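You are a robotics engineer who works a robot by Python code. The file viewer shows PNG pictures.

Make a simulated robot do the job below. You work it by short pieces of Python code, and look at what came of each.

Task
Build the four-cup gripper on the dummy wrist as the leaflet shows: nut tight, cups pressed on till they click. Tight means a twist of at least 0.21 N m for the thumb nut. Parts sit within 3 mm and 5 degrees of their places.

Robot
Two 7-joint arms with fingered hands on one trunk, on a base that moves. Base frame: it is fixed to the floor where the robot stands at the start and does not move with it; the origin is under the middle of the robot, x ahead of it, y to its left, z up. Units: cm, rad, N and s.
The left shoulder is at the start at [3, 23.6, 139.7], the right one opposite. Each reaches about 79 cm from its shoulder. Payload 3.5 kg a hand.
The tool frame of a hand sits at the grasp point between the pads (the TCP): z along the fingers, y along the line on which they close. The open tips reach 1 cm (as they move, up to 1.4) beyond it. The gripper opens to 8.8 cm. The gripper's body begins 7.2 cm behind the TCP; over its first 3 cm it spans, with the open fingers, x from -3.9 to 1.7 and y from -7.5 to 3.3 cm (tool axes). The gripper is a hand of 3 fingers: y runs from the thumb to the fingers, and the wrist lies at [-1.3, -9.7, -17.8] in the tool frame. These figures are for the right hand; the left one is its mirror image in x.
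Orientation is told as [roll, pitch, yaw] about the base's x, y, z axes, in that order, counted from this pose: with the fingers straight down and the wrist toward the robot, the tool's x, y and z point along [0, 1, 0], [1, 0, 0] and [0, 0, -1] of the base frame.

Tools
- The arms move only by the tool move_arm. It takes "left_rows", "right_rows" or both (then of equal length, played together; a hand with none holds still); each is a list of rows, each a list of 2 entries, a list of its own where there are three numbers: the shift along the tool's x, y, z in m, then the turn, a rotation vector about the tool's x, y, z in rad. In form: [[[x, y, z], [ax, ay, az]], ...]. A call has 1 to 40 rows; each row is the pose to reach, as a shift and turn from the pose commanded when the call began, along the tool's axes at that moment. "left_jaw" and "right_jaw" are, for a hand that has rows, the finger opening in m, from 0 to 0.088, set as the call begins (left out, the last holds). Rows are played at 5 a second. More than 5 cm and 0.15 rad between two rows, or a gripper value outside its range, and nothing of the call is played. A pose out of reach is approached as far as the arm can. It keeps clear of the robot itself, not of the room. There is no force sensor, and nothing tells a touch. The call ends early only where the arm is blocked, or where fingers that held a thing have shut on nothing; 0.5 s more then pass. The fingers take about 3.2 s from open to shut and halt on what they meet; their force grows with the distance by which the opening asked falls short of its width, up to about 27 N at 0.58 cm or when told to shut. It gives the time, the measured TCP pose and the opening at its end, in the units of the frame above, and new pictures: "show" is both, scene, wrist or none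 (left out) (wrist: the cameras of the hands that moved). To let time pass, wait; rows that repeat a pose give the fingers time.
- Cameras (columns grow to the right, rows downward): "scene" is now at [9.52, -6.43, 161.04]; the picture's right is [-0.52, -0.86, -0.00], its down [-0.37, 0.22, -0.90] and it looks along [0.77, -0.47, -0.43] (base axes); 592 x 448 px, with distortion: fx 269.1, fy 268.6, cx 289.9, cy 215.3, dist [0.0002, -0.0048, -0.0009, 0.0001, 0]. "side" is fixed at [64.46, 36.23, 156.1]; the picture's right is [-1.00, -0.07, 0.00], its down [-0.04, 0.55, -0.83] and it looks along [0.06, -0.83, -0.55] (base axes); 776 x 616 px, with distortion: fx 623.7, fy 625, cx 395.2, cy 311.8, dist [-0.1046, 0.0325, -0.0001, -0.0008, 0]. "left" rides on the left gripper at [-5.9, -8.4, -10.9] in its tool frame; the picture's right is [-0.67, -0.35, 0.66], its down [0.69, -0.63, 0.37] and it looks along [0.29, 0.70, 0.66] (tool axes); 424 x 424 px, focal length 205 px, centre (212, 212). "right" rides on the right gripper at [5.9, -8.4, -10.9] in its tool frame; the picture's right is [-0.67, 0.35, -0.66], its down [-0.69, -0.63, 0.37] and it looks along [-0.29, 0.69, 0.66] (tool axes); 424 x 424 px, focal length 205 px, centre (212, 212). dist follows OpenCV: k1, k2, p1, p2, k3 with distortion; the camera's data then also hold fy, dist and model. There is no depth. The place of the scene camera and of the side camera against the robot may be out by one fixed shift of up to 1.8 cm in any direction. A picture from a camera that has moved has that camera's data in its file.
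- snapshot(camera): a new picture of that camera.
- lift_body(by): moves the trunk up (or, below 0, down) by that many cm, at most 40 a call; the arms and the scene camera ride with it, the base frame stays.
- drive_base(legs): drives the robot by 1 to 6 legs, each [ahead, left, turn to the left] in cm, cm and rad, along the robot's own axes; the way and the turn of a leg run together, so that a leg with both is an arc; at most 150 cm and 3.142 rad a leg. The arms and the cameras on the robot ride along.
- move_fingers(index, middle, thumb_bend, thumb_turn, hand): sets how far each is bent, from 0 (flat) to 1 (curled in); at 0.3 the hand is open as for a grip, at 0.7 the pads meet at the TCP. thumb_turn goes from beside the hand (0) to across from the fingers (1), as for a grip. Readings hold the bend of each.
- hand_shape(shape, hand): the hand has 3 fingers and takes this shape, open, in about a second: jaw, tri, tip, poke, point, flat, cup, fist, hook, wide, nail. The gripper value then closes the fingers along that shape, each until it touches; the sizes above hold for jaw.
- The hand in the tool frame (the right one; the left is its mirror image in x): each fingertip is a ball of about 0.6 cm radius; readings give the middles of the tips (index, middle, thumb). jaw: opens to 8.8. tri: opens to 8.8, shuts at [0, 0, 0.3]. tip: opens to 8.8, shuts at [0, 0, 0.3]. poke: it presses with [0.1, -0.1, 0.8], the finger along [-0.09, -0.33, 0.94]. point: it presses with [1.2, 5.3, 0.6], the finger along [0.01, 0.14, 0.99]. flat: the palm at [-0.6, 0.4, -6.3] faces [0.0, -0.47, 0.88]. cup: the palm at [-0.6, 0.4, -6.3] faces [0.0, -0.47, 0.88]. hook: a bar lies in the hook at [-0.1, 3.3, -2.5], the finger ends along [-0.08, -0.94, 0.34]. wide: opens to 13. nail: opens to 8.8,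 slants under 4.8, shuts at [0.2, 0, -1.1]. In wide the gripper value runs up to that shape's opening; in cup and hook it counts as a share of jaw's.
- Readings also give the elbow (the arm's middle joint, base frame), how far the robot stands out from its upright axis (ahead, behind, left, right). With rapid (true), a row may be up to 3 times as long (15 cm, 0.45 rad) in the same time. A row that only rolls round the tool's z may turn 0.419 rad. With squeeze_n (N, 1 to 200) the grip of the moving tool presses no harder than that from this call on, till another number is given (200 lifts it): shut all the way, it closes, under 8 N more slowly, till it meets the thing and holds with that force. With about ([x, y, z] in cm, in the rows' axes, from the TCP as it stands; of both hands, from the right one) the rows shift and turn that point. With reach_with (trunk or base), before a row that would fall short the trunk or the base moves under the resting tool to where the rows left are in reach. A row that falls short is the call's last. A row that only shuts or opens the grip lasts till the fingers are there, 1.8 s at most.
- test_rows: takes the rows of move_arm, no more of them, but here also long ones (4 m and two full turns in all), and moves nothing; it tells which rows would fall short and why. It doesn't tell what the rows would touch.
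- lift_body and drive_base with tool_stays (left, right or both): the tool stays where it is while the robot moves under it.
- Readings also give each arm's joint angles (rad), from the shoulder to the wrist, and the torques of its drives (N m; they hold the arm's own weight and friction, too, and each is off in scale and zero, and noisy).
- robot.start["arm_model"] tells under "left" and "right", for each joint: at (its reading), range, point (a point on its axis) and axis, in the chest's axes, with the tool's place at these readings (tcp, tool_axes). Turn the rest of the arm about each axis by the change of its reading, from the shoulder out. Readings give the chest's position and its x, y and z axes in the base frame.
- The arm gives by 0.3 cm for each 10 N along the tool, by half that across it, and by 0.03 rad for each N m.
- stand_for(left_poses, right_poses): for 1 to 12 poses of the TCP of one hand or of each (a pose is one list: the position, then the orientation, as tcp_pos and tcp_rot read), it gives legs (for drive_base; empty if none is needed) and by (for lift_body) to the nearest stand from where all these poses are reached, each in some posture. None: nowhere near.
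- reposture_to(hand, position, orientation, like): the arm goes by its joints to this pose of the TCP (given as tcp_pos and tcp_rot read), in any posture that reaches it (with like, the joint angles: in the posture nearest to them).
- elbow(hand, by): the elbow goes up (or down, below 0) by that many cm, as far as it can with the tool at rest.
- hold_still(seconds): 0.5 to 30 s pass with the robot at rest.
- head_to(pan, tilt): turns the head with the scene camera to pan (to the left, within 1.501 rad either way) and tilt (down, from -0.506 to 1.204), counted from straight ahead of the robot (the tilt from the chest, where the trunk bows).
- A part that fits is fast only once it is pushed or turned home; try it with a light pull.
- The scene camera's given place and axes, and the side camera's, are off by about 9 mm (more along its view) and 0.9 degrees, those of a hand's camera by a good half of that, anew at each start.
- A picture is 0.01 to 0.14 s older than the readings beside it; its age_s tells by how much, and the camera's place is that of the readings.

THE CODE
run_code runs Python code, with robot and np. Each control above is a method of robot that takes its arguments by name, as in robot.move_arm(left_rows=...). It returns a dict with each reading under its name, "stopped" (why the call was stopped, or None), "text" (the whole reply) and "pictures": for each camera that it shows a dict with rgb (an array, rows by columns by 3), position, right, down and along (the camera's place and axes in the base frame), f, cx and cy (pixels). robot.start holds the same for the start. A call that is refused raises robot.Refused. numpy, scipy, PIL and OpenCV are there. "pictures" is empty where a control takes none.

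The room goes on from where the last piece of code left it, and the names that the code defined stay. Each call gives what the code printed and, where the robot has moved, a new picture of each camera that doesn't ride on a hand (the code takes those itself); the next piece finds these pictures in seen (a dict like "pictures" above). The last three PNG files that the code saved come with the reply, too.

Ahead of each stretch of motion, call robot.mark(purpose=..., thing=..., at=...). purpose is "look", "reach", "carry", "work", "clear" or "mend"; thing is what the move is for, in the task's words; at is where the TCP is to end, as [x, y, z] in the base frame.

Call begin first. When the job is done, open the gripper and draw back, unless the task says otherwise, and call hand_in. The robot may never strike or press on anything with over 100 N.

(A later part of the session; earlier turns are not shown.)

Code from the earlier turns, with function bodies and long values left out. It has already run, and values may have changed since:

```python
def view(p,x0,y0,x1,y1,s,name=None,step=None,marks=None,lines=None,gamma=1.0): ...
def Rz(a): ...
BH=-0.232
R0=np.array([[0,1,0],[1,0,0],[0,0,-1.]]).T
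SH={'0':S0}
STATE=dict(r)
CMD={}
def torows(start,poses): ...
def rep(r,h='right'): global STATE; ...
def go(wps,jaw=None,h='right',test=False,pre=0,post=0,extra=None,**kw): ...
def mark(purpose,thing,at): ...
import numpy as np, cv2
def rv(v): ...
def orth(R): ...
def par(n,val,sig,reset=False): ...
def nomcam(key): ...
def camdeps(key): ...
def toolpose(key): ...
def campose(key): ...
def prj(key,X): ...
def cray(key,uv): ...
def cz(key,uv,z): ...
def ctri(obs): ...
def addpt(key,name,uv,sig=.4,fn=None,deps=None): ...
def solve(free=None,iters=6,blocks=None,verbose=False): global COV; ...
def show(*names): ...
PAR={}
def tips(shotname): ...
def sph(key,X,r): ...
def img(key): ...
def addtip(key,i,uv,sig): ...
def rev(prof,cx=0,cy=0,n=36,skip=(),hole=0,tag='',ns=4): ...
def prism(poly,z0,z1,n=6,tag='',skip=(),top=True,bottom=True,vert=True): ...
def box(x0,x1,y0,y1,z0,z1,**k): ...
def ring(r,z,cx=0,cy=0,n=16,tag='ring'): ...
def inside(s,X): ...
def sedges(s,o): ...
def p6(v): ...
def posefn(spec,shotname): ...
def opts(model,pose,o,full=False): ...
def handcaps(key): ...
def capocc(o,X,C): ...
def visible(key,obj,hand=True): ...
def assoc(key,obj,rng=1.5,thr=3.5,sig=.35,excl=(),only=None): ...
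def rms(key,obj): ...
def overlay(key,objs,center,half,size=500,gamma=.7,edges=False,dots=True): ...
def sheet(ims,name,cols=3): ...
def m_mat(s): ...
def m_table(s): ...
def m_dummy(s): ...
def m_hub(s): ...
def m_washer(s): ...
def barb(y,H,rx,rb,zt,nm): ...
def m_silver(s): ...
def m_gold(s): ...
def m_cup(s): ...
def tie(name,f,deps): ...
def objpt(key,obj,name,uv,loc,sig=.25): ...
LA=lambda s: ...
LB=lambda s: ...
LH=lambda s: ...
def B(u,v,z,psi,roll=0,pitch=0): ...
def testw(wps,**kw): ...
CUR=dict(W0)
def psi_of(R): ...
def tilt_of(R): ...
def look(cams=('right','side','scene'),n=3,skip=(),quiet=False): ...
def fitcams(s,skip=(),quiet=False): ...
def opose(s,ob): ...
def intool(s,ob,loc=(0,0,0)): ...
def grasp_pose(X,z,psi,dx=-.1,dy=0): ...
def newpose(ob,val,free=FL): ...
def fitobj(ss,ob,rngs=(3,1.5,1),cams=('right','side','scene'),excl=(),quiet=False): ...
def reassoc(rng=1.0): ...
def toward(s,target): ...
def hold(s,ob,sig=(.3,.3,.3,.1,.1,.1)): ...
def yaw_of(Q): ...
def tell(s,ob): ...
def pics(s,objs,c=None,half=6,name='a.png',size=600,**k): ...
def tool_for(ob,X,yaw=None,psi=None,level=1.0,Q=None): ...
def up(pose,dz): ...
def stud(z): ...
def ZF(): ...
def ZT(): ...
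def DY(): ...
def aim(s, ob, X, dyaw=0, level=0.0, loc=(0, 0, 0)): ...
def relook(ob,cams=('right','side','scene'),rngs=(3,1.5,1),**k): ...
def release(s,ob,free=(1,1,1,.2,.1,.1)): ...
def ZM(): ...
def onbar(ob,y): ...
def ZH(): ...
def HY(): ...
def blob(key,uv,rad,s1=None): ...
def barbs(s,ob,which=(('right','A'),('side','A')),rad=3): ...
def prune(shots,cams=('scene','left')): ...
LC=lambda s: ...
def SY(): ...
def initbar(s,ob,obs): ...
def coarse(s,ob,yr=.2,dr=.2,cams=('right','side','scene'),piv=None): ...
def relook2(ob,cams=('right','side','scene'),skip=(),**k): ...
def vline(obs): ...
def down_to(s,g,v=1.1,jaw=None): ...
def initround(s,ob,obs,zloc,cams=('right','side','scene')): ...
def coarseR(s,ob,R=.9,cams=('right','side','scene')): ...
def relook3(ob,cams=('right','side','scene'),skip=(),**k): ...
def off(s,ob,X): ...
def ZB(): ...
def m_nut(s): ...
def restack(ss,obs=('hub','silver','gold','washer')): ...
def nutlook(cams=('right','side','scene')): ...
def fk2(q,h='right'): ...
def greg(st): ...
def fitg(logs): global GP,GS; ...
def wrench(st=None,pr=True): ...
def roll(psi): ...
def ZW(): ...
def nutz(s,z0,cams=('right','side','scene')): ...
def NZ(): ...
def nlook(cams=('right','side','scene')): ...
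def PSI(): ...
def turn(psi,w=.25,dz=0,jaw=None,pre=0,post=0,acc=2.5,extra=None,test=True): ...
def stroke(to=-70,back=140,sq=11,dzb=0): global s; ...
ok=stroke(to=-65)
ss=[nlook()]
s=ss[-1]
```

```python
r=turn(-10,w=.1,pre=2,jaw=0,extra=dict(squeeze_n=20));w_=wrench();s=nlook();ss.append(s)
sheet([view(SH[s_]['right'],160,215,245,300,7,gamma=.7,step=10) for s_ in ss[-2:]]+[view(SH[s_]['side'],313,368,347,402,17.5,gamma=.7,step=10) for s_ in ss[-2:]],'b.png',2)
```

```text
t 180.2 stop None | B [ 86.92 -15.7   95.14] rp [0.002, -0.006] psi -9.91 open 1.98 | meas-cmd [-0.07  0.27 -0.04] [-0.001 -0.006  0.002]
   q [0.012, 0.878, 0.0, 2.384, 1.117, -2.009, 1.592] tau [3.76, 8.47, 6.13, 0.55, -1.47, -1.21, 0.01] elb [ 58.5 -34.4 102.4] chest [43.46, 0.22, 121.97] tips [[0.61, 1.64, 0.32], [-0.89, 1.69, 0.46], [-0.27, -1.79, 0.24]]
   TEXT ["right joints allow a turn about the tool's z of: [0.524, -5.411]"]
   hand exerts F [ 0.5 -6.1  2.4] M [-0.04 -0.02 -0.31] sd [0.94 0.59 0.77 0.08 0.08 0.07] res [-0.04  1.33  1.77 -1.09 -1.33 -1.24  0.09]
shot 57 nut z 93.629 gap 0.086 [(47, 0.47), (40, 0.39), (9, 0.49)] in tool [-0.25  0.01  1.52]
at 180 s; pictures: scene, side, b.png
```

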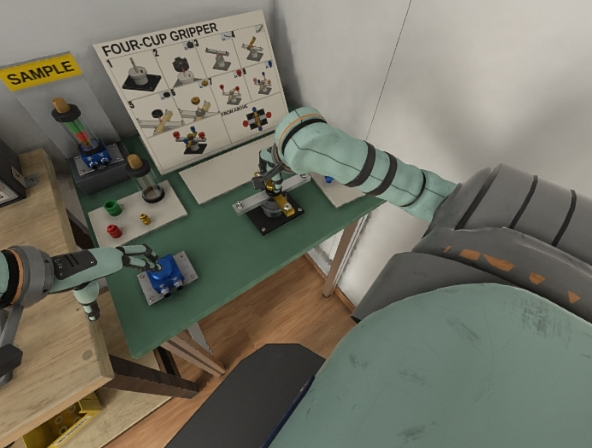

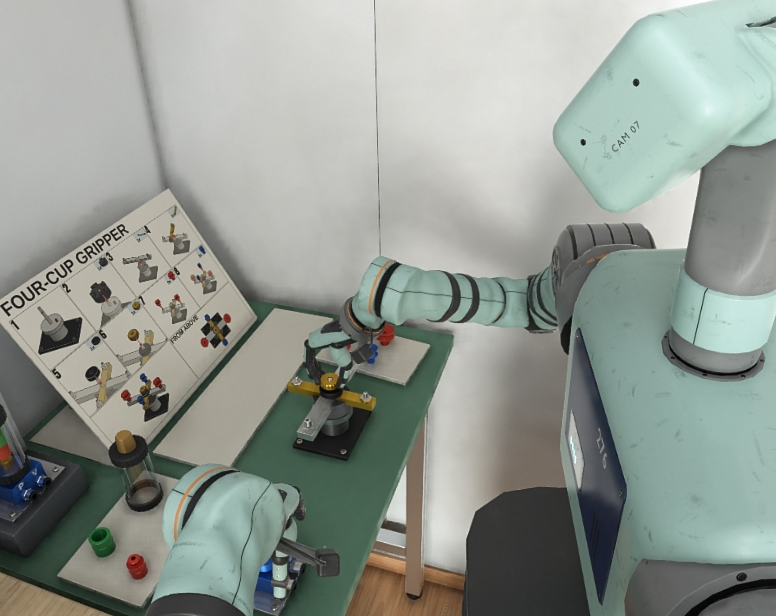

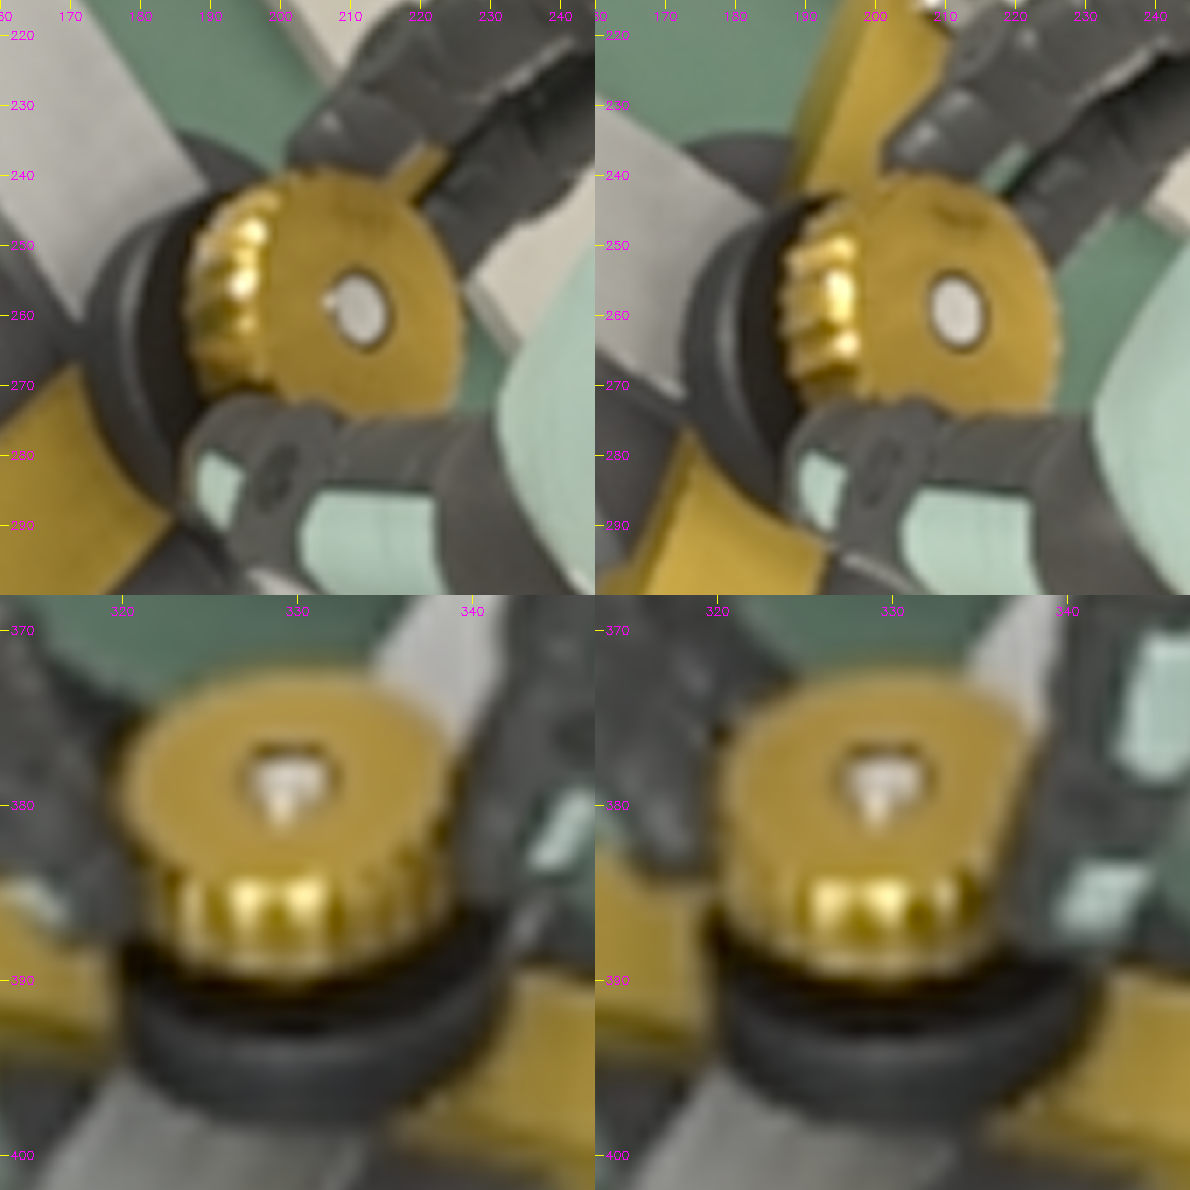

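```python
import inspect
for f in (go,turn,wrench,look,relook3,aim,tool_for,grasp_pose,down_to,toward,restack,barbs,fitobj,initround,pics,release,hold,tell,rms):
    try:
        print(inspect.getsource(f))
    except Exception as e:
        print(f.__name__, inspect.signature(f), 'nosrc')
print(CMD['right'], PSI())
```

```text
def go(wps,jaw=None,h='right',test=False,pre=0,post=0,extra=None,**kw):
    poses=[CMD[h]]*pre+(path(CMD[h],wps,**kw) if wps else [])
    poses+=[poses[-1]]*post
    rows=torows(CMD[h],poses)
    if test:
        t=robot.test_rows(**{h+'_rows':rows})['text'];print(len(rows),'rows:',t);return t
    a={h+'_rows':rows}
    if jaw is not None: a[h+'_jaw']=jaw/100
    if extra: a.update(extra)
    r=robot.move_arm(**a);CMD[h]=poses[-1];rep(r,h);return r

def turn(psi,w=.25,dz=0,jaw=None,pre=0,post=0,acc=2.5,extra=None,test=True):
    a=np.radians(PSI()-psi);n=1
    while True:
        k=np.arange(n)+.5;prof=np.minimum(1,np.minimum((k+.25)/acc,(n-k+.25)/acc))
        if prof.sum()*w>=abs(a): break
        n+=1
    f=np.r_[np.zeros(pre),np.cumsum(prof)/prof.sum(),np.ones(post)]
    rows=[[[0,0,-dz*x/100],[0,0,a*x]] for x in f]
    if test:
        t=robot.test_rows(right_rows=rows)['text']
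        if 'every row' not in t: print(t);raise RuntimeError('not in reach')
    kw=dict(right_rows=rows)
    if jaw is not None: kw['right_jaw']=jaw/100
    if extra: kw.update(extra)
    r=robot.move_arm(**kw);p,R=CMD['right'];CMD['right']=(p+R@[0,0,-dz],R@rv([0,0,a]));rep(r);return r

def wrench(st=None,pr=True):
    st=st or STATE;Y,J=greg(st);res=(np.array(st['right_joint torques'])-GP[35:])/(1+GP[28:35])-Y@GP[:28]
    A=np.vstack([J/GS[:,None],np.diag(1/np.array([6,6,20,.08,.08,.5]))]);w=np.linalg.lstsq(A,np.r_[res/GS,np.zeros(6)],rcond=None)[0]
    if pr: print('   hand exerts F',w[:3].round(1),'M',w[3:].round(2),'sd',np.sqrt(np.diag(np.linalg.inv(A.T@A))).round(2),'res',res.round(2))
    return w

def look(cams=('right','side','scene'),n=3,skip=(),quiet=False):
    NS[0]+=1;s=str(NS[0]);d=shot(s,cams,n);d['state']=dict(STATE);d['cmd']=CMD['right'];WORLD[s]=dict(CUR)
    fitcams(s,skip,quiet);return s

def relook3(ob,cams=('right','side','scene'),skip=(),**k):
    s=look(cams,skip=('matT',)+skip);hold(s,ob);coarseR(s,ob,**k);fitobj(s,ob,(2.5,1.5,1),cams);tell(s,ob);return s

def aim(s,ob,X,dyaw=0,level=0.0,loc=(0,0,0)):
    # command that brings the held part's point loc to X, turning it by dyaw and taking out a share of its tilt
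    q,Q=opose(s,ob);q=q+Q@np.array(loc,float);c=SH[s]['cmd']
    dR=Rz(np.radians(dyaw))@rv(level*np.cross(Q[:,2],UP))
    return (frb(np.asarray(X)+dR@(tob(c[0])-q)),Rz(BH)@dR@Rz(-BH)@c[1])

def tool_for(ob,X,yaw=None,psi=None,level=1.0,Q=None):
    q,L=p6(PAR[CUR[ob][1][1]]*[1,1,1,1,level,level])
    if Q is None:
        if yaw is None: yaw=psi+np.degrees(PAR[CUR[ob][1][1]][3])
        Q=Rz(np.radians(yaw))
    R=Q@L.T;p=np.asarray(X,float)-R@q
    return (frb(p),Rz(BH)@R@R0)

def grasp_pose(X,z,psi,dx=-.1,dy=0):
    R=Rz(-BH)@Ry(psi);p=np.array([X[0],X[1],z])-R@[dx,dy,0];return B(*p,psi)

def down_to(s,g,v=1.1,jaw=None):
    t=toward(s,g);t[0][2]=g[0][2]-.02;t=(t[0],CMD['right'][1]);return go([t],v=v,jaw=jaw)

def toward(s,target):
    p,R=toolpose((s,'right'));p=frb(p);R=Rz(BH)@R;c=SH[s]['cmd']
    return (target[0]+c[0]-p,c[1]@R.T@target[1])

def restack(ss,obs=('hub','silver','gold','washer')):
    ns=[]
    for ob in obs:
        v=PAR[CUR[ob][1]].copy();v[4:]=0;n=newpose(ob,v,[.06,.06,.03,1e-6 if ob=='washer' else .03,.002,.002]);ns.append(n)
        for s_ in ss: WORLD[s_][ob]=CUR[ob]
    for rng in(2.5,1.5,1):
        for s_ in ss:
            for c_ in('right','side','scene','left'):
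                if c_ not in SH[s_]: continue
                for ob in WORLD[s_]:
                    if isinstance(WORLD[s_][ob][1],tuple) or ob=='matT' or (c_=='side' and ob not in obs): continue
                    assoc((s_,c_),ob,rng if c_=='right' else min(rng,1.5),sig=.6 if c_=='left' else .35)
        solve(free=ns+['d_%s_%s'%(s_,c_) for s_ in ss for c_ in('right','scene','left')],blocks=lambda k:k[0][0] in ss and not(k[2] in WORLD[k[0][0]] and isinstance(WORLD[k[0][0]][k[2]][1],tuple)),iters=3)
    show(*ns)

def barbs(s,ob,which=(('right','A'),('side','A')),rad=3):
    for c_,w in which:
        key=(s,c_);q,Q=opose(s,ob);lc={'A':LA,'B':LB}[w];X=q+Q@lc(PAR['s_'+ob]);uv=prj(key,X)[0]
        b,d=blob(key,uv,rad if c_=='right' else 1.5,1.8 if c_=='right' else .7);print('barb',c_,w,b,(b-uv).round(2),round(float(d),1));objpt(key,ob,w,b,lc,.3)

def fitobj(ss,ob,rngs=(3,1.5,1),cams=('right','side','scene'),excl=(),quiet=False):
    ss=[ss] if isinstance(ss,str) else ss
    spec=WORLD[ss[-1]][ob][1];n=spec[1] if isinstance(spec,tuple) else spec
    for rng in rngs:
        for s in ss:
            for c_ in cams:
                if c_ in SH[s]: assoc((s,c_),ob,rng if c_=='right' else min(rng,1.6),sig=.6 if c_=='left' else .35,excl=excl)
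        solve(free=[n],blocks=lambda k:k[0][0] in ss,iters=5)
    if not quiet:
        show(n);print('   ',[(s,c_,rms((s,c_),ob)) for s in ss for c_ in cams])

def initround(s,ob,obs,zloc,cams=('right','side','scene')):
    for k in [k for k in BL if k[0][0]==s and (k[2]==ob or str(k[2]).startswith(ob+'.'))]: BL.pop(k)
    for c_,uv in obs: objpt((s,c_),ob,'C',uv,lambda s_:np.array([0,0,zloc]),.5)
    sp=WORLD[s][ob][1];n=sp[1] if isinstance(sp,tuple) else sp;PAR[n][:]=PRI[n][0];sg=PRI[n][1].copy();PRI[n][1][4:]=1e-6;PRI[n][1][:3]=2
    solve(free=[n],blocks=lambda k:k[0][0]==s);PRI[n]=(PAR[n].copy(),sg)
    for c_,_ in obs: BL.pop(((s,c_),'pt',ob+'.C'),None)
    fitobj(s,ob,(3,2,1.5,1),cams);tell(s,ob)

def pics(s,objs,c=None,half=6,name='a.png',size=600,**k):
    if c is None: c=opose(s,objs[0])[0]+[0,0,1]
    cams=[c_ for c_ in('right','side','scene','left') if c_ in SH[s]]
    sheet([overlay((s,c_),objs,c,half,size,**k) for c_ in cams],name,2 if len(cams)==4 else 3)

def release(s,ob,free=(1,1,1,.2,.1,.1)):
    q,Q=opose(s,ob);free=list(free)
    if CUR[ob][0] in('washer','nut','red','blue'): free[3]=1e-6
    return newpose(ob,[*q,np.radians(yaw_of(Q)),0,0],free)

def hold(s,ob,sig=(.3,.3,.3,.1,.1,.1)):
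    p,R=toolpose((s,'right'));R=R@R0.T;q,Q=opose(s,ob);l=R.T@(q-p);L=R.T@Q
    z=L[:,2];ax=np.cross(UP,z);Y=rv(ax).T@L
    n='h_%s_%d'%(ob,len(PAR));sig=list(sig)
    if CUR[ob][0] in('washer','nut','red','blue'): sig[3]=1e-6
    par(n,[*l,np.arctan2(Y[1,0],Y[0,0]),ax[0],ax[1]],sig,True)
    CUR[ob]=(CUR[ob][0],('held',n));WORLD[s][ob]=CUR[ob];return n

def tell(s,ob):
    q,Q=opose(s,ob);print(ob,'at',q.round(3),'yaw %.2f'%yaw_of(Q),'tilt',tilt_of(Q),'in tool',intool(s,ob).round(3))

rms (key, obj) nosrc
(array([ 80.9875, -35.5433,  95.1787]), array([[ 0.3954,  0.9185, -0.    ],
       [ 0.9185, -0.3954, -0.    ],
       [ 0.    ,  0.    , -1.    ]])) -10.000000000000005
at 180 s; pictures: none, as the robot has not moved
```

```python
mark('work','brass thumb nut',CMD['right'][0])
r=turn(-24,w=.09,pre=2,jaw=0,extra=dict(squeeze_n=26));w1=wrench()
s=look(('right','side','scene'),skip=('matT','nut'))
pics(s,['silver','gold'],np.array([87,-16,94.]),7,'a.png')
```

```text
t 182.0 stop None | B [ 87.6  -15.74  95.2 ] rp [0.004, -0.01] psi -24.58 open 0.97 | meas-cmd [0.61 0.23 0.02] [-0.003 -0.01  -0.01 ]
   q [0.094, 0.787, -0.058, 2.377, 1.15, -2.342, 1.953] tau [-1.42, 4.76, 1.07, 2.17, 1.67, -0.79, -0.48] elb [ 59.7 -31.9 100.7] chest [43.95, 0.14, 121.91] tips [[0.39, 1.08, 0.32], [-0.76, 1.31, 0.45], [0.9, 0.84, -0.67]]
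   TEXT ["right joints allow a turn about the tool's z of: [0.175, -5.76]"]
   hand exerts F [-17.1  -1.8  -2.8] M [-0.01  0.01 -0.04] sd [1.04 0.57 0.75 0.08 0.08 0.08] res [-5.89 -1.55 -2.84  0.42  1.83 -0.71 -0.4 ]
shot 58 tool [ 87.564 -15.753  95.222] psi -24.23 tilt [-0.57  0.1 ] tool-cmd [0.574 0.217 0.043] tool-meas [-0.032 -0.012  0.022] d [-0.0817 -0.0228 -0.0412 -0.0022 -0.0009  0.0053] sd [0.0043 0.005  0.0074]
    {'matA': (44, 0.07), 'matB': (21, 0.14), 'matC': (18, 0.34), 'dummy': (33, 0.33), 'hub': (41, 0.32), 'washer': (33, 0.2), 'silver': (26, 0.28), 'gold': (36, 0.31), 'r2': (63, 0.32), 'b2': (30, 0.13)}
at 182 s; pictures: scene, side, a.png
```

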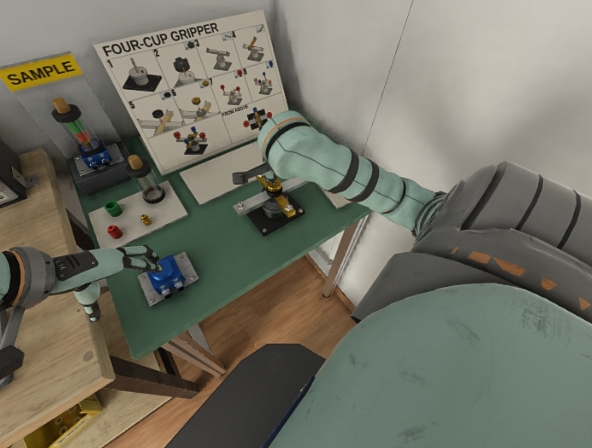

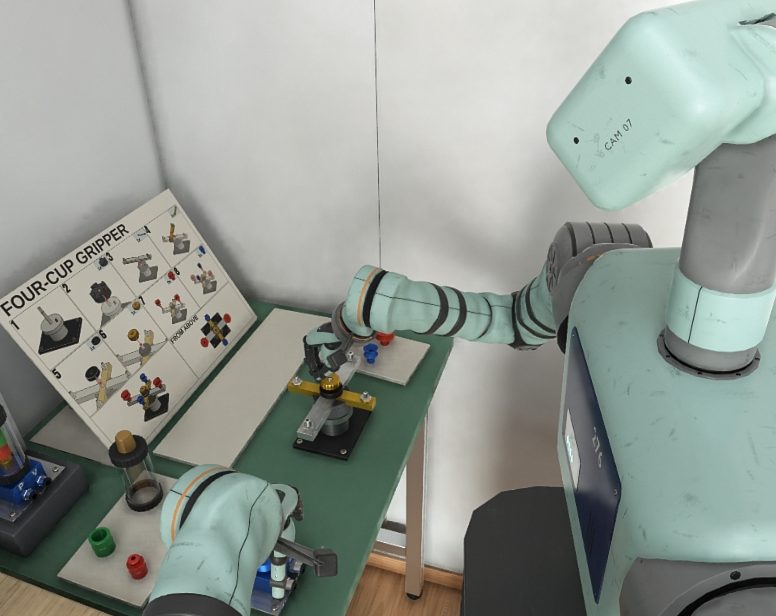

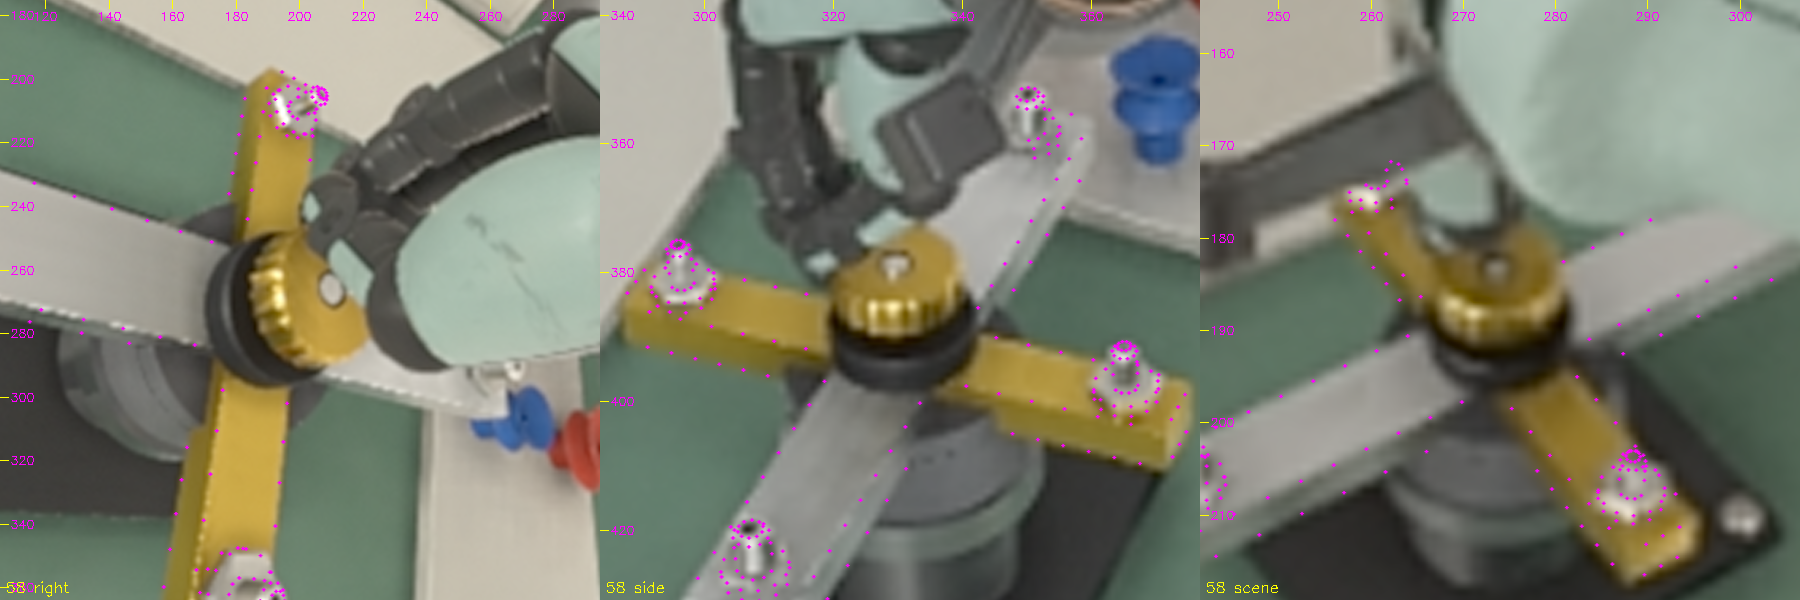

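```python
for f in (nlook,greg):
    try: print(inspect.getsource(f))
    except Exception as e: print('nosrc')
print(GS)
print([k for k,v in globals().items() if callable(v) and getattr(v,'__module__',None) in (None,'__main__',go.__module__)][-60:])
for s_ in [str(i) for i in range(46,59)]:
    st=SH[s_]['state'];print(s_,st.get('time'),'psi',round(yaw_of(Rz(-BH)@SH[s_]['cmd'][1]@R0.T),1),st.get('right_opening'),end=' ');wrench(st)
print(STATE.keys())
sheet([overlay((s_,'right'),[],np.array([87,-16,94.8]),2.6,450) for s_ in('55','56','57','58')]+[overlay((s_,'side'),[],np.array([87,-16,94.8]),2.6,450) for s_ in('55','56','57','58')],'a.png',4)
```

```text
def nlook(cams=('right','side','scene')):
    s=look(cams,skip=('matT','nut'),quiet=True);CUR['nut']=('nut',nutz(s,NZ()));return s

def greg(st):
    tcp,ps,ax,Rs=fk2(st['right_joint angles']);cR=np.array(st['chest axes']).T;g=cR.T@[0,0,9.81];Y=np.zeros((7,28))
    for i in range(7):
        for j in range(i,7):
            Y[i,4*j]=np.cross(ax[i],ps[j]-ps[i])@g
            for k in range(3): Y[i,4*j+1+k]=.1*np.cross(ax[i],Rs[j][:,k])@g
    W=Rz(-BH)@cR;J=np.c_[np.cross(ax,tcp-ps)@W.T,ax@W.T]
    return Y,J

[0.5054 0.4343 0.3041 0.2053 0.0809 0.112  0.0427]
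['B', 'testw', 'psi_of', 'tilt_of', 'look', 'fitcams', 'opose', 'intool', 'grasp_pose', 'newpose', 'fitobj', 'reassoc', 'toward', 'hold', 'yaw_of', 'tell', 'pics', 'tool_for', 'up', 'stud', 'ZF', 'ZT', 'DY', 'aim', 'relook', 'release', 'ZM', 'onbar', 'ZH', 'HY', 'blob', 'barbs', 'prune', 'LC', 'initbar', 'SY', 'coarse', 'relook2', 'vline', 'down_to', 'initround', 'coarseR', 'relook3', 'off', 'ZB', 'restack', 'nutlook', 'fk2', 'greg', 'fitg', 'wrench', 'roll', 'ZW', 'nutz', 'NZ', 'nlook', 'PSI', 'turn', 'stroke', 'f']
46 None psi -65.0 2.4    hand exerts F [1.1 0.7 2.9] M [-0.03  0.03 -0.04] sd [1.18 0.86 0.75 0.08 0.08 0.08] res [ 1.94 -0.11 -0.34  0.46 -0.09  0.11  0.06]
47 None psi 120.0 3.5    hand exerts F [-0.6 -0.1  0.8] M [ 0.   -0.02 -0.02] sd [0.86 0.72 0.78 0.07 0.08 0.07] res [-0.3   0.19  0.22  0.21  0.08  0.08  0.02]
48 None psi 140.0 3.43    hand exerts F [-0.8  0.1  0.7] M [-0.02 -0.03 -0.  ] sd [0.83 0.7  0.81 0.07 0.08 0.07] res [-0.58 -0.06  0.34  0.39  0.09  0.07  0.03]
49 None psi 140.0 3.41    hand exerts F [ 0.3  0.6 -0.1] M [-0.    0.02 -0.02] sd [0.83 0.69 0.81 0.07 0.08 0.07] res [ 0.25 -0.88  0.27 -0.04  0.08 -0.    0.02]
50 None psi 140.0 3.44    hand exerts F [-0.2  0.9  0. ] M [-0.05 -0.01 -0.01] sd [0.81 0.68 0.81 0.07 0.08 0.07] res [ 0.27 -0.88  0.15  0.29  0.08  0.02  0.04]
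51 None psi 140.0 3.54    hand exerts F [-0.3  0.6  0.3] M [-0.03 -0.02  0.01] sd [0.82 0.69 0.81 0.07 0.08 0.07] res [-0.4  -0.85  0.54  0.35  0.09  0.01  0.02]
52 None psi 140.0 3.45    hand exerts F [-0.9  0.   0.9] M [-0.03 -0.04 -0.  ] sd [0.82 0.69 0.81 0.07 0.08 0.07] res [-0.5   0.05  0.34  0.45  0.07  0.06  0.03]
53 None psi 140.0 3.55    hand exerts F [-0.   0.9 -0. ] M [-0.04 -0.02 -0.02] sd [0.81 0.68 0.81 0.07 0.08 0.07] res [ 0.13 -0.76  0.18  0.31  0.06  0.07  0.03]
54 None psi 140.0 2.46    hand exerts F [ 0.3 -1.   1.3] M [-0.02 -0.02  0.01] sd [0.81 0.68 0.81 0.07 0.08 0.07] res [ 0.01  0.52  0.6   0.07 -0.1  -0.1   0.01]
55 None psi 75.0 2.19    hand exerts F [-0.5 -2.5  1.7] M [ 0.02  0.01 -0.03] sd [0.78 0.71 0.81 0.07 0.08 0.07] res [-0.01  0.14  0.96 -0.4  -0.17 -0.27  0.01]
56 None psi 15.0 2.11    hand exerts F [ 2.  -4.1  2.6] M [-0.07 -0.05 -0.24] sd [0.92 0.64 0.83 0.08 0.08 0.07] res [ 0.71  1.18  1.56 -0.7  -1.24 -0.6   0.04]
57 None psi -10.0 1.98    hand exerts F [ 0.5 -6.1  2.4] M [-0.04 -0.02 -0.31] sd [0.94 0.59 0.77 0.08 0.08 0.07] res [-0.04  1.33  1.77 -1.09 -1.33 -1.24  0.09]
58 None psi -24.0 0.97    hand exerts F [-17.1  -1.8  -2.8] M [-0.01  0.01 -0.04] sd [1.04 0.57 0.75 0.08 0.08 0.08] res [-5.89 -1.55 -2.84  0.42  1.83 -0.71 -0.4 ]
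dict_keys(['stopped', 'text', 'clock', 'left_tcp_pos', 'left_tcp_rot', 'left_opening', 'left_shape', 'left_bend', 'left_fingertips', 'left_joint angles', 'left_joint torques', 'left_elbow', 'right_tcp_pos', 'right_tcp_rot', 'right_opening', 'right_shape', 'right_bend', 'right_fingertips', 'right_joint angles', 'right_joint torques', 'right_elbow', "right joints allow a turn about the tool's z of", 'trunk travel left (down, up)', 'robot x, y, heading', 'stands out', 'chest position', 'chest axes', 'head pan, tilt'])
at 182 s; pictures: a.png
```

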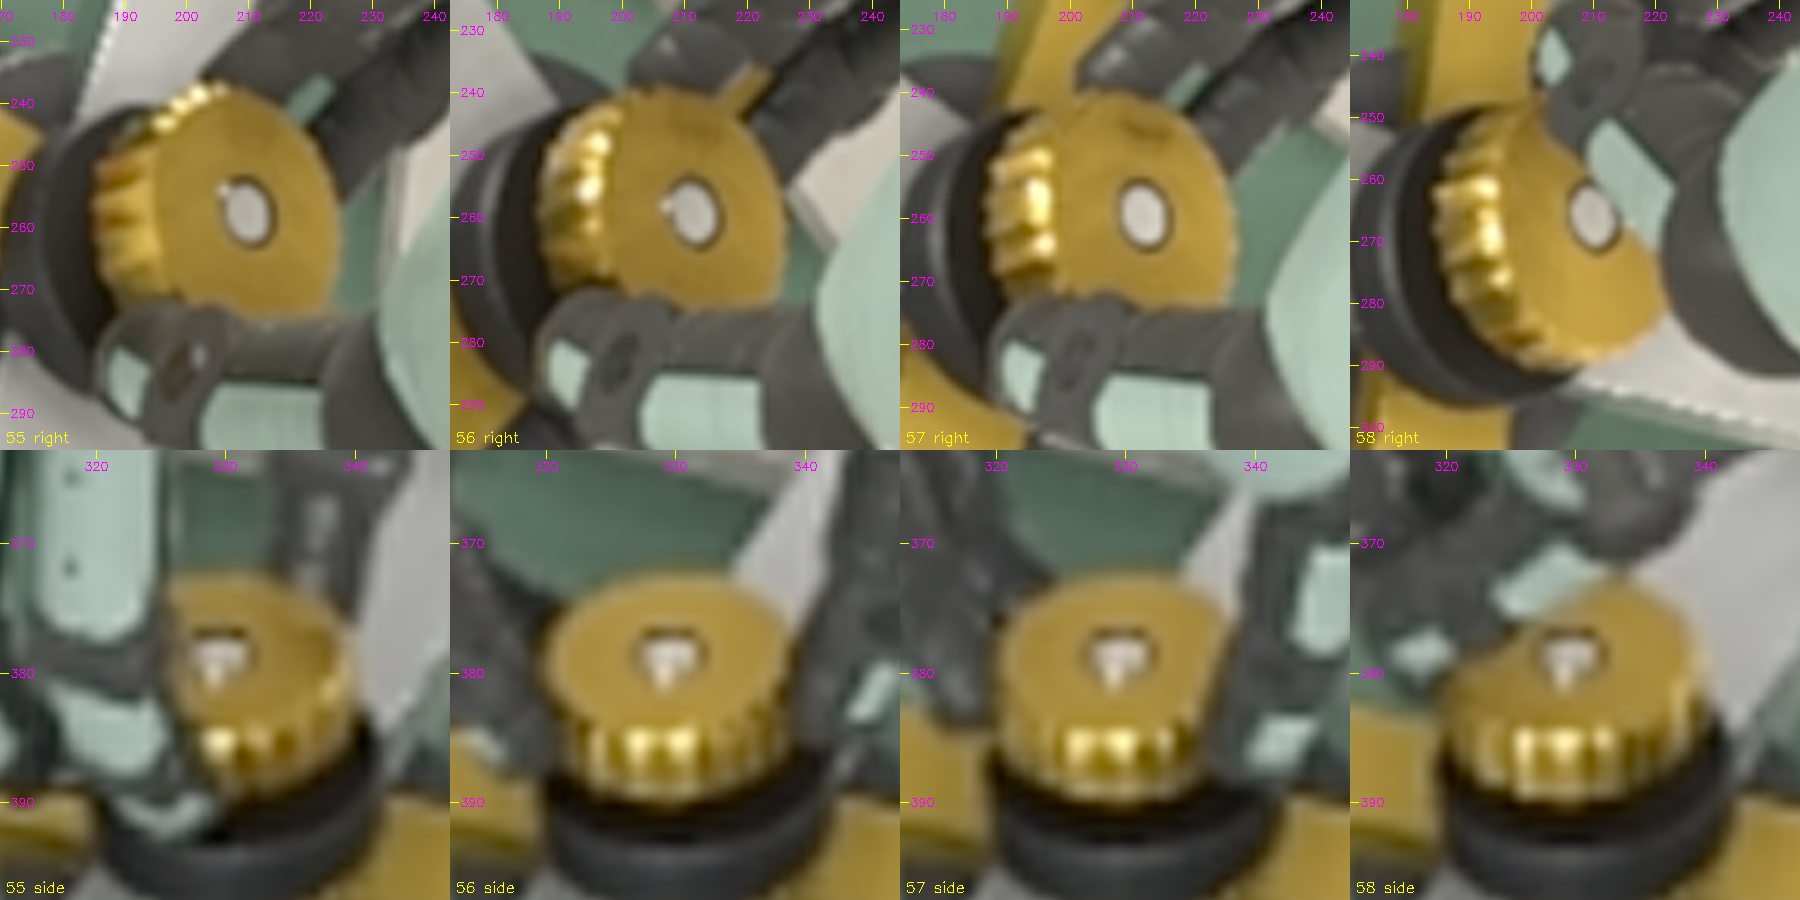

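```python
t=B(87.0,-16.0,99.0,-15)
mark('clear','brass thumb nut',t[0])
r=go([t],jaw=4.4,pre=1,v=1.3,extra=dict(squeeze_n=10));wrench()
s=look(('right','side','scene','left'),skip=('matT',))
restack([s])
for ob in('silver','gold'):
    q,Q=opose(s,ob);print(ob,q.round(3),yaw_of(Q),(q+Q@LA(PAR['s_'+ob])).round(3),(q+Q@LB(PAR['s_'+ob])).round(3))
pics(s,['silver','gold','nut'],np.array([87,-16,93.5]),10,'a.png',800)
```

```text
t 185.0 stop None | B [ 86.99 -15.77  98.91] rp [-0.001, 0.003] psi -15.13 open 4.53 | meas-cmd [-0.01  0.23 -0.09] [ 0.001  0.003 -0.002]
   q [0.122, 0.867, 0.045, 2.419, 1.353, -2.335, 1.84] tau [4.71, 7.35, 4.3, 0.96, -0.23, 0.02, -0.09] elb [ 61.3 -33.6 102.7] chest [43.36, 0.1, 121.98] tips [[0.47, 2.79, 0.3], [-0.91, 2.92, 0.26], [0.04, -2.9, 0.17]]
   TEXT ["right joints allow a turn about the tool's z of: [0.175, -5.585]"]
   hand exerts F [ 1.4  0.  -0.7] M [0.01 0.   0.05] sd [1.04 0.61 0.79 0.08 0.08 0.08] res [ 0.02  0.2   0.07 -0.27 -0.07  0.07 -0.01]
shot 59 tool [ 87.071 -15.848  98.921] psi -15.16 tilt [0.18 0.01] tool-cmd [ 0.071  0.152 -0.079] tool-meas [ 0.084 -0.076  0.011] d [-0.0252 -0.1429 -0.0384 -0.0005  0.0004 -0.0008] sd [0.0053 0.0057 0.0088]
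    {'matA': (43, 0.09), 'matB': (24, 0.15), 'matC': (25, 0.29), 'dummy': (35, 0.28), 'hub': (39, 0.29), 'washer': (31, 0.19), 'silver': (29, 0.13), 'gold': (40, 0.23), 'nut': (67, 0.39), 'r2': (70, 0.25), 'b2': (9, 0.23)}
o_hub_253 [ 86.9899 -15.95    89.7439  -1.6006   0.0004   0.0004] +- [0.012 0.014 0.02  0.007 0.002 0.002]
o_silver_254 [ 87.0308 -15.9417  91.5276  -0.021    0.0001  -0.0003] +- [0.011 0.013 0.018 0.001 0.002 0.002]
o_gold_255 [ 87.0083 -15.9447  91.5587   1.5357  -0.0007   0.0005] +- [0.011 0.012 0.016 0.002 0.002 0.002]
o_washer_256 [ 86.9785 -15.9638  92.6743   1.1674  -0.0004   0.0001] +- [0.012 0.014 0.022 0.    0.002 0.002]
silver [ 87.031 -15.942  91.528] -1.2019428791851636 [87.202 -7.749 94.132] [ 86.858 -24.135  94.131]
gold [ 87.008 -15.945  91.559] 87.9914167040803 [ 81.311 -15.743  94.22 ] [ 92.708 -16.143  94.214]
at 185 s; pictures: scene, side, a.png
```

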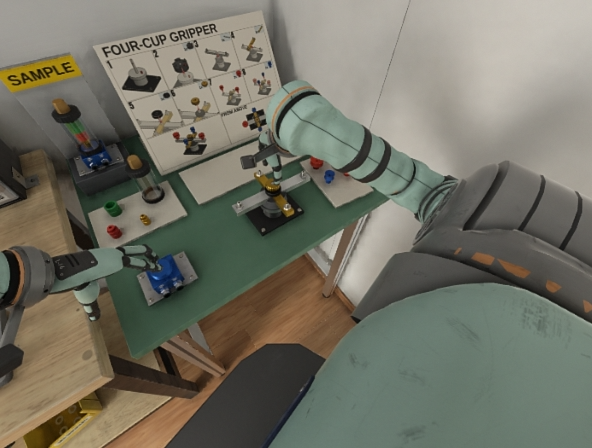

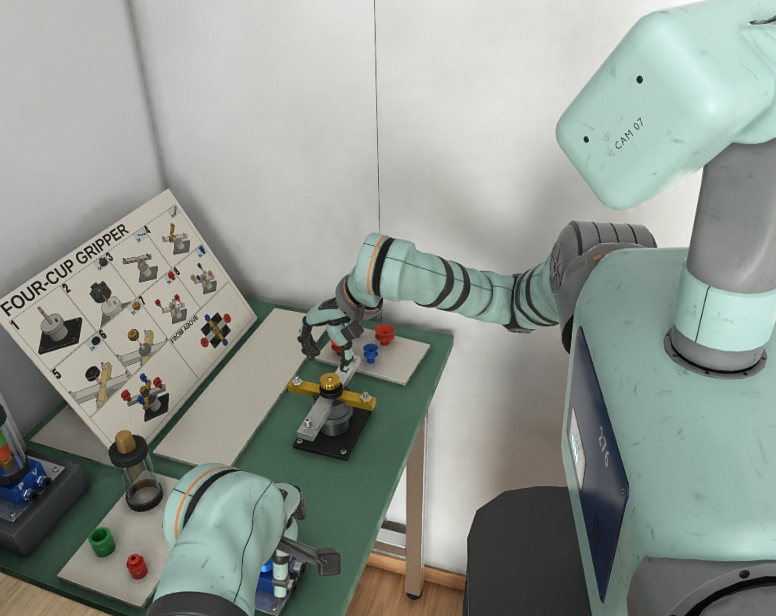

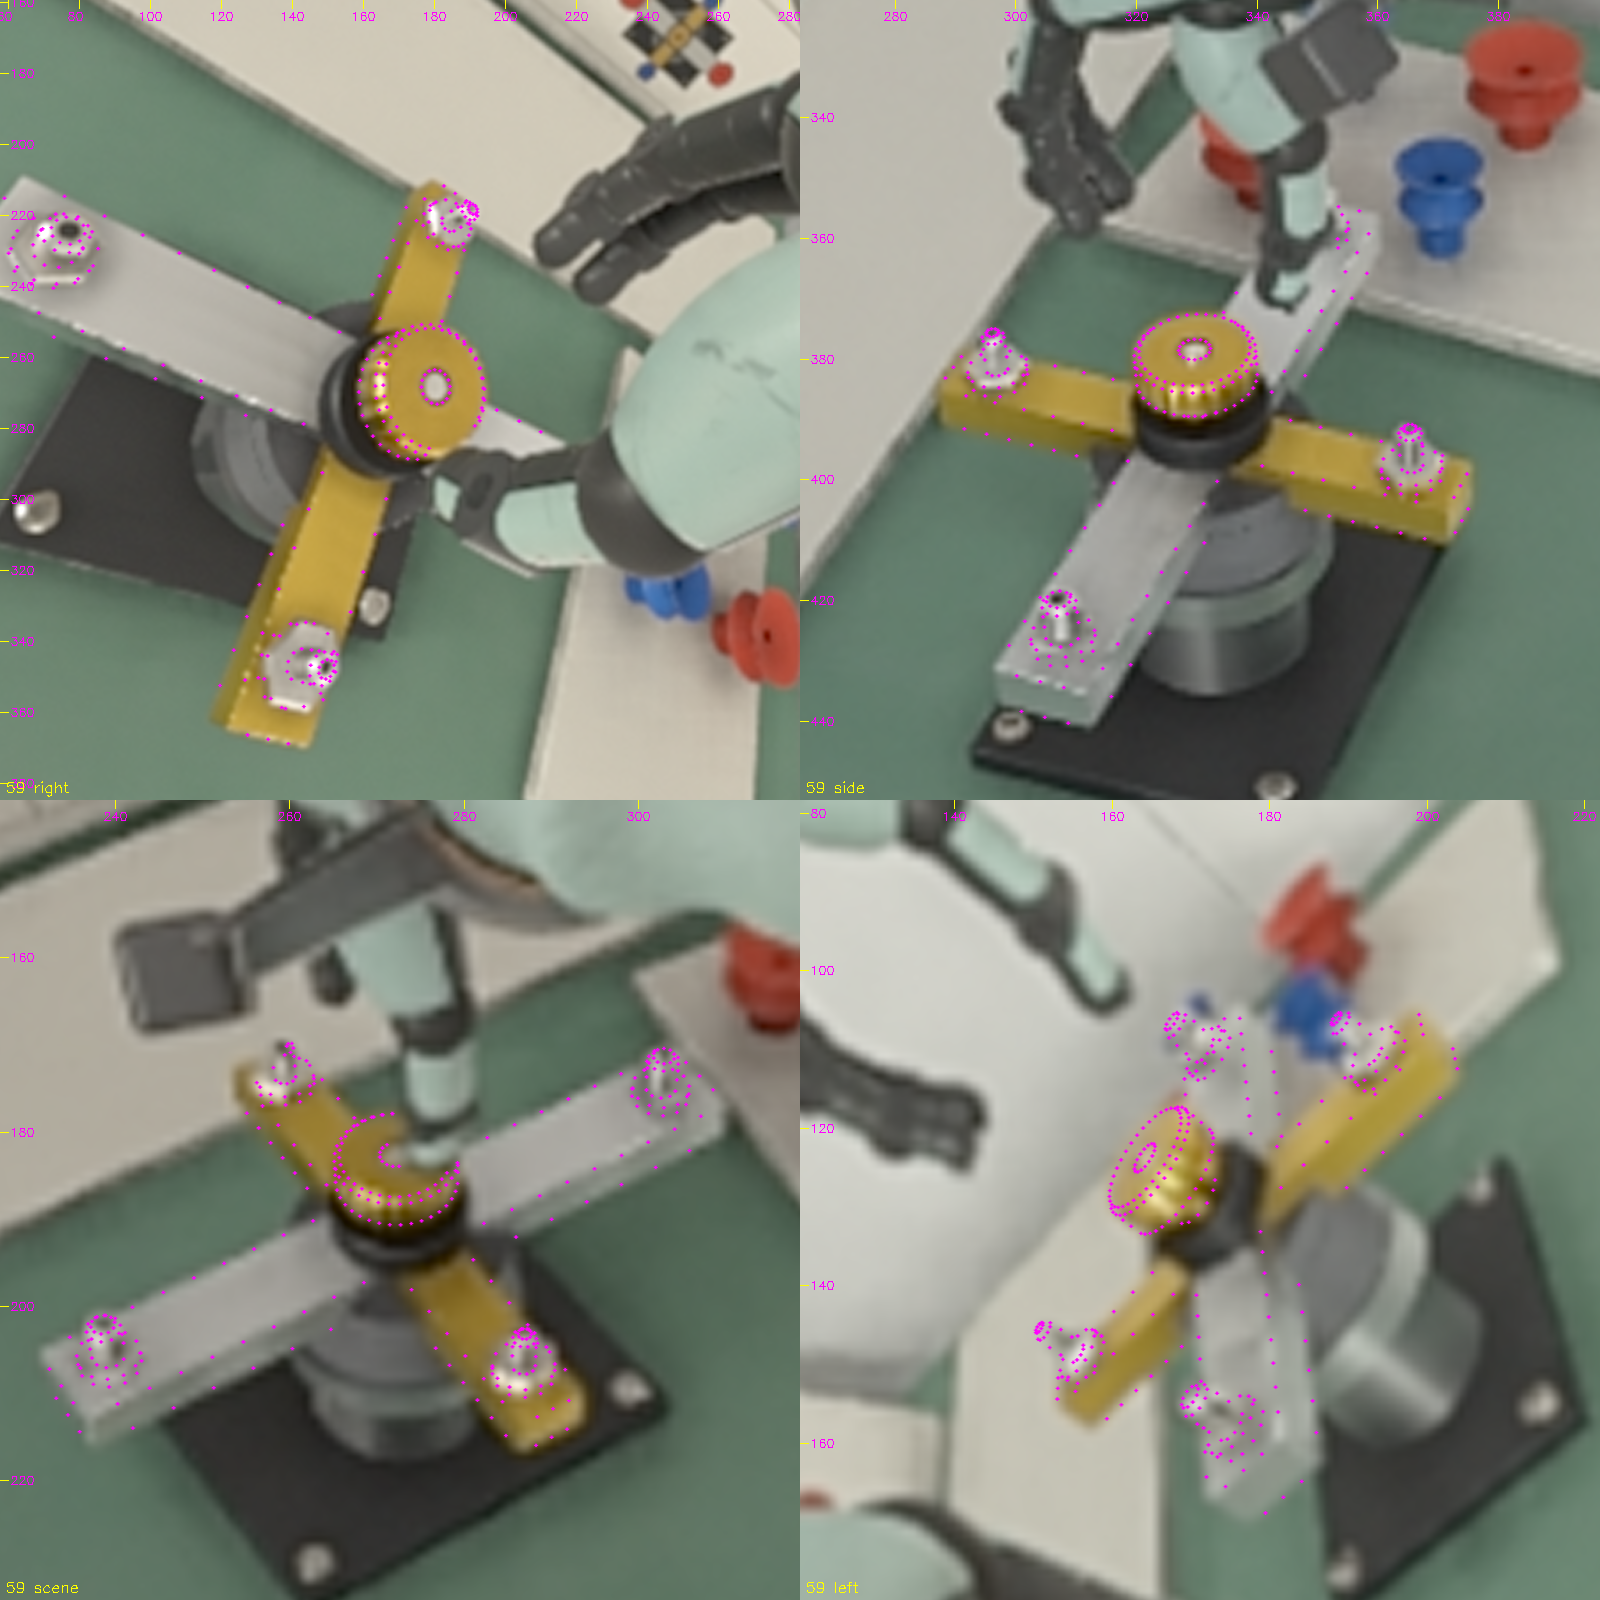

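```python
def cup(ob): return opose(s,ob)[0]
print({o:(cup(o).round(3),CUR[o]) for o in('r1','r2','b1','b2')},PAR['s_red'],PAR['s_blue'])
g=grasp_pose(cup('r1'),ZM()+2.85,10,dx=-.15)
wps=[B(91.3,-29.5,98.2,5),up(g,4.0)]
t=go(wps,test=True)
if 'every row' in t:
    mark('reach','red cup',g[0])
    go(wps,jaw=4.6)
    s=look();pics(s,['r1','r2','b1','b2'],cup('r1')+[-1,-1,3],7,'a.png')
```

```text
{'r1': (array([ 92.644, -33.698,  85.686]), ('red', 'o_r1')), 'r2': (array([ 85.978, -38.97 ,  85.686]), ('red', 'o_r2')), 'b1': (array([ 91.947, -39.661,  85.682]), ('blue', 'o_b1')), 'b2': (array([ 86.667, -33.011,  85.69 ]), ('blue', 'o_b2'))} [0.8134 0.9437 1.7484 1.6356 1.6928 1.1414 2.3613 1.7833 3.0029 2.4333] [0.6683 0.864  1.2561 1.6427 1.6482 0.7619 2.3566 1.2679 3.0174 2.4336]
8 rows: every row is in reach
right fingertips at the last pose, as now bent (base frame): [[85.2, -53.6, 92.2], [85.2, -55.0, 92.2], [79.5, -53.7, 92.3]]
t 187.0 stop None | B [ 92.45 -33.52  92.38] rp [0.006, -0.001] psi 9.97 open 4.53 | meas-cmd [-0.16  0.03 -0.15] [ 0.006 -0.001 -0.001]
   q [-0.052, 0.77, 0.532, 1.784, 1.391, -1.597, 0.297] tau [3.78, 10.58, 4.07, 2.68, 0.12, 0.32, -0.03] elb [ 55.8 -34.  100.8] chest [43.3, 0.06, 121.96] tips [[0.48, 2.9, 0.26], [-0.91, 2.92, 0.26], [0.02, -3.03, 0.18]]
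   TEXT ["right joints allow a turn about the tool's z of: [3.142, -4.363]"]
shot 60 tool [ 92.386 -33.485  92.382] psi 10.03 tilt [ 0.11 -0.31] tool-cmd [-0.232  0.065 -0.152] tool-meas [-0.068  0.035  0.002] d [ 0.0642 -0.0298  0.0363 -0.0002 -0.0013  0.0009] sd [0.0042 0.0049 0.0071]
    {'matA': (46, 0.09), 'matB': (20, 0.15), 'matT': (4, 0.48), 'dummy': (5, 0.09), 'silver': (11, 0.1), 'gold': (12, 0.15), 'r1': (44, 0.13), 'r2': (37, 0.49), 'b1': (32, 0.14), 'b2': (51, 0.45)}
at 187 s; pictures: scene, side, a.png
```

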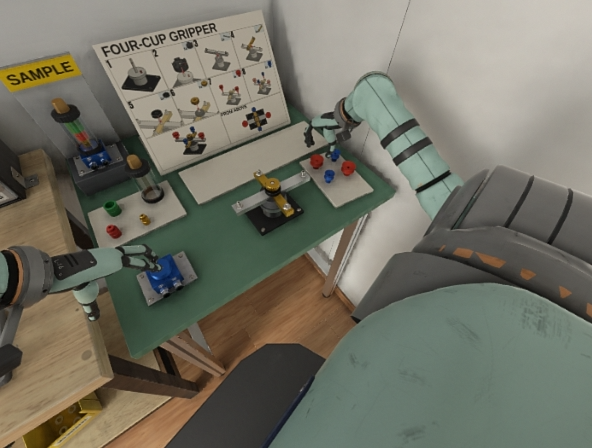

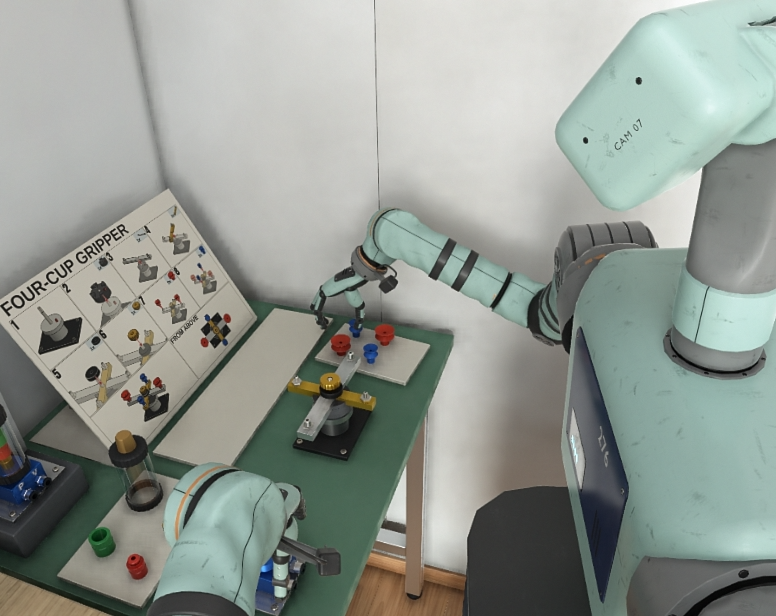

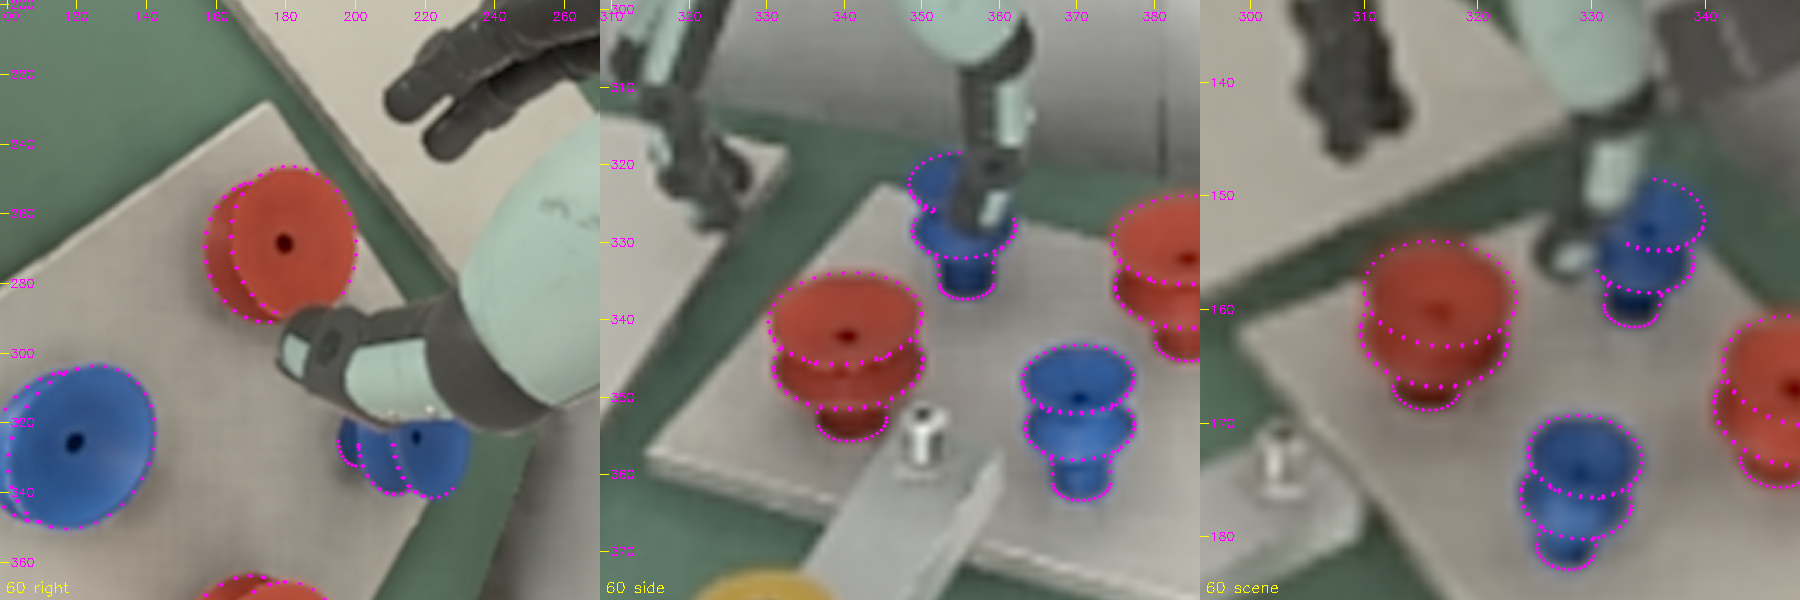

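```python
down_to(s,g,v=1.2)
s=look();print([(c,rms((s,c),'r1')) for c in('right','side','scene')]);tell(s,'r1')
pics(s,['r1'],cup('r1')+[0,0,2.5],5,'a.png')
```

```text
t 188.5 stop None | B [ 92.72 -33.52  88.41] rp [0.002, 0.001] psi 10.03 open 4.53 | meas-cmd [-0.13  0.1  -0.1 ] [0.002 0.001 0.   ]
   q [-0.045, 0.705, 0.497, 1.71, 1.302, -1.496, 0.188] tau [3.99, 10.53, 4.27, 2.61, 0.16, 0.3, -0.08] elb [ 55.5 -32.6  99.8] chest [43.3, 0.08, 121.96] tips [[0.48, 2.9, 0.26], [-0.91, 2.92, 0.26], [0.02, -3.03, 0.18]]
   TEXT ["right joints allow a turn about the tool's z of: [3.142, -4.189]"]
shot 61 tool [ 92.776 -33.534  88.374] psi 9.89 tilt [ 0.09 -0.18] tool-cmd [-0.074  0.081 -0.14 ] tool-meas [ 0.055 -0.015 -0.036] d [ 0.035   0.0039 -0.0091  0.0011 -0.0024 -0.0025] sd [0.0038 0.0041 0.0056]
    {'matA': (41, 0.07), 'matB': (19, 0.2), 'matT': (5, 0.1), 'silver': (9, 0.12), 'r1': (53, 0.33), 'r2': (34, 0.36), 'b1': (33, 0.36), 'b2': (50, 0.52)}
[('right', (53, 0.33)), ('side', None), ('scene', (59, 0.11))]
r1 at [ 92.644 -33.698  85.686] yaw 0.00 tilt [0. 0.] in tool [-0.148 -0.155  2.688]
at 189 s; pictures: scene, side, a.png
```

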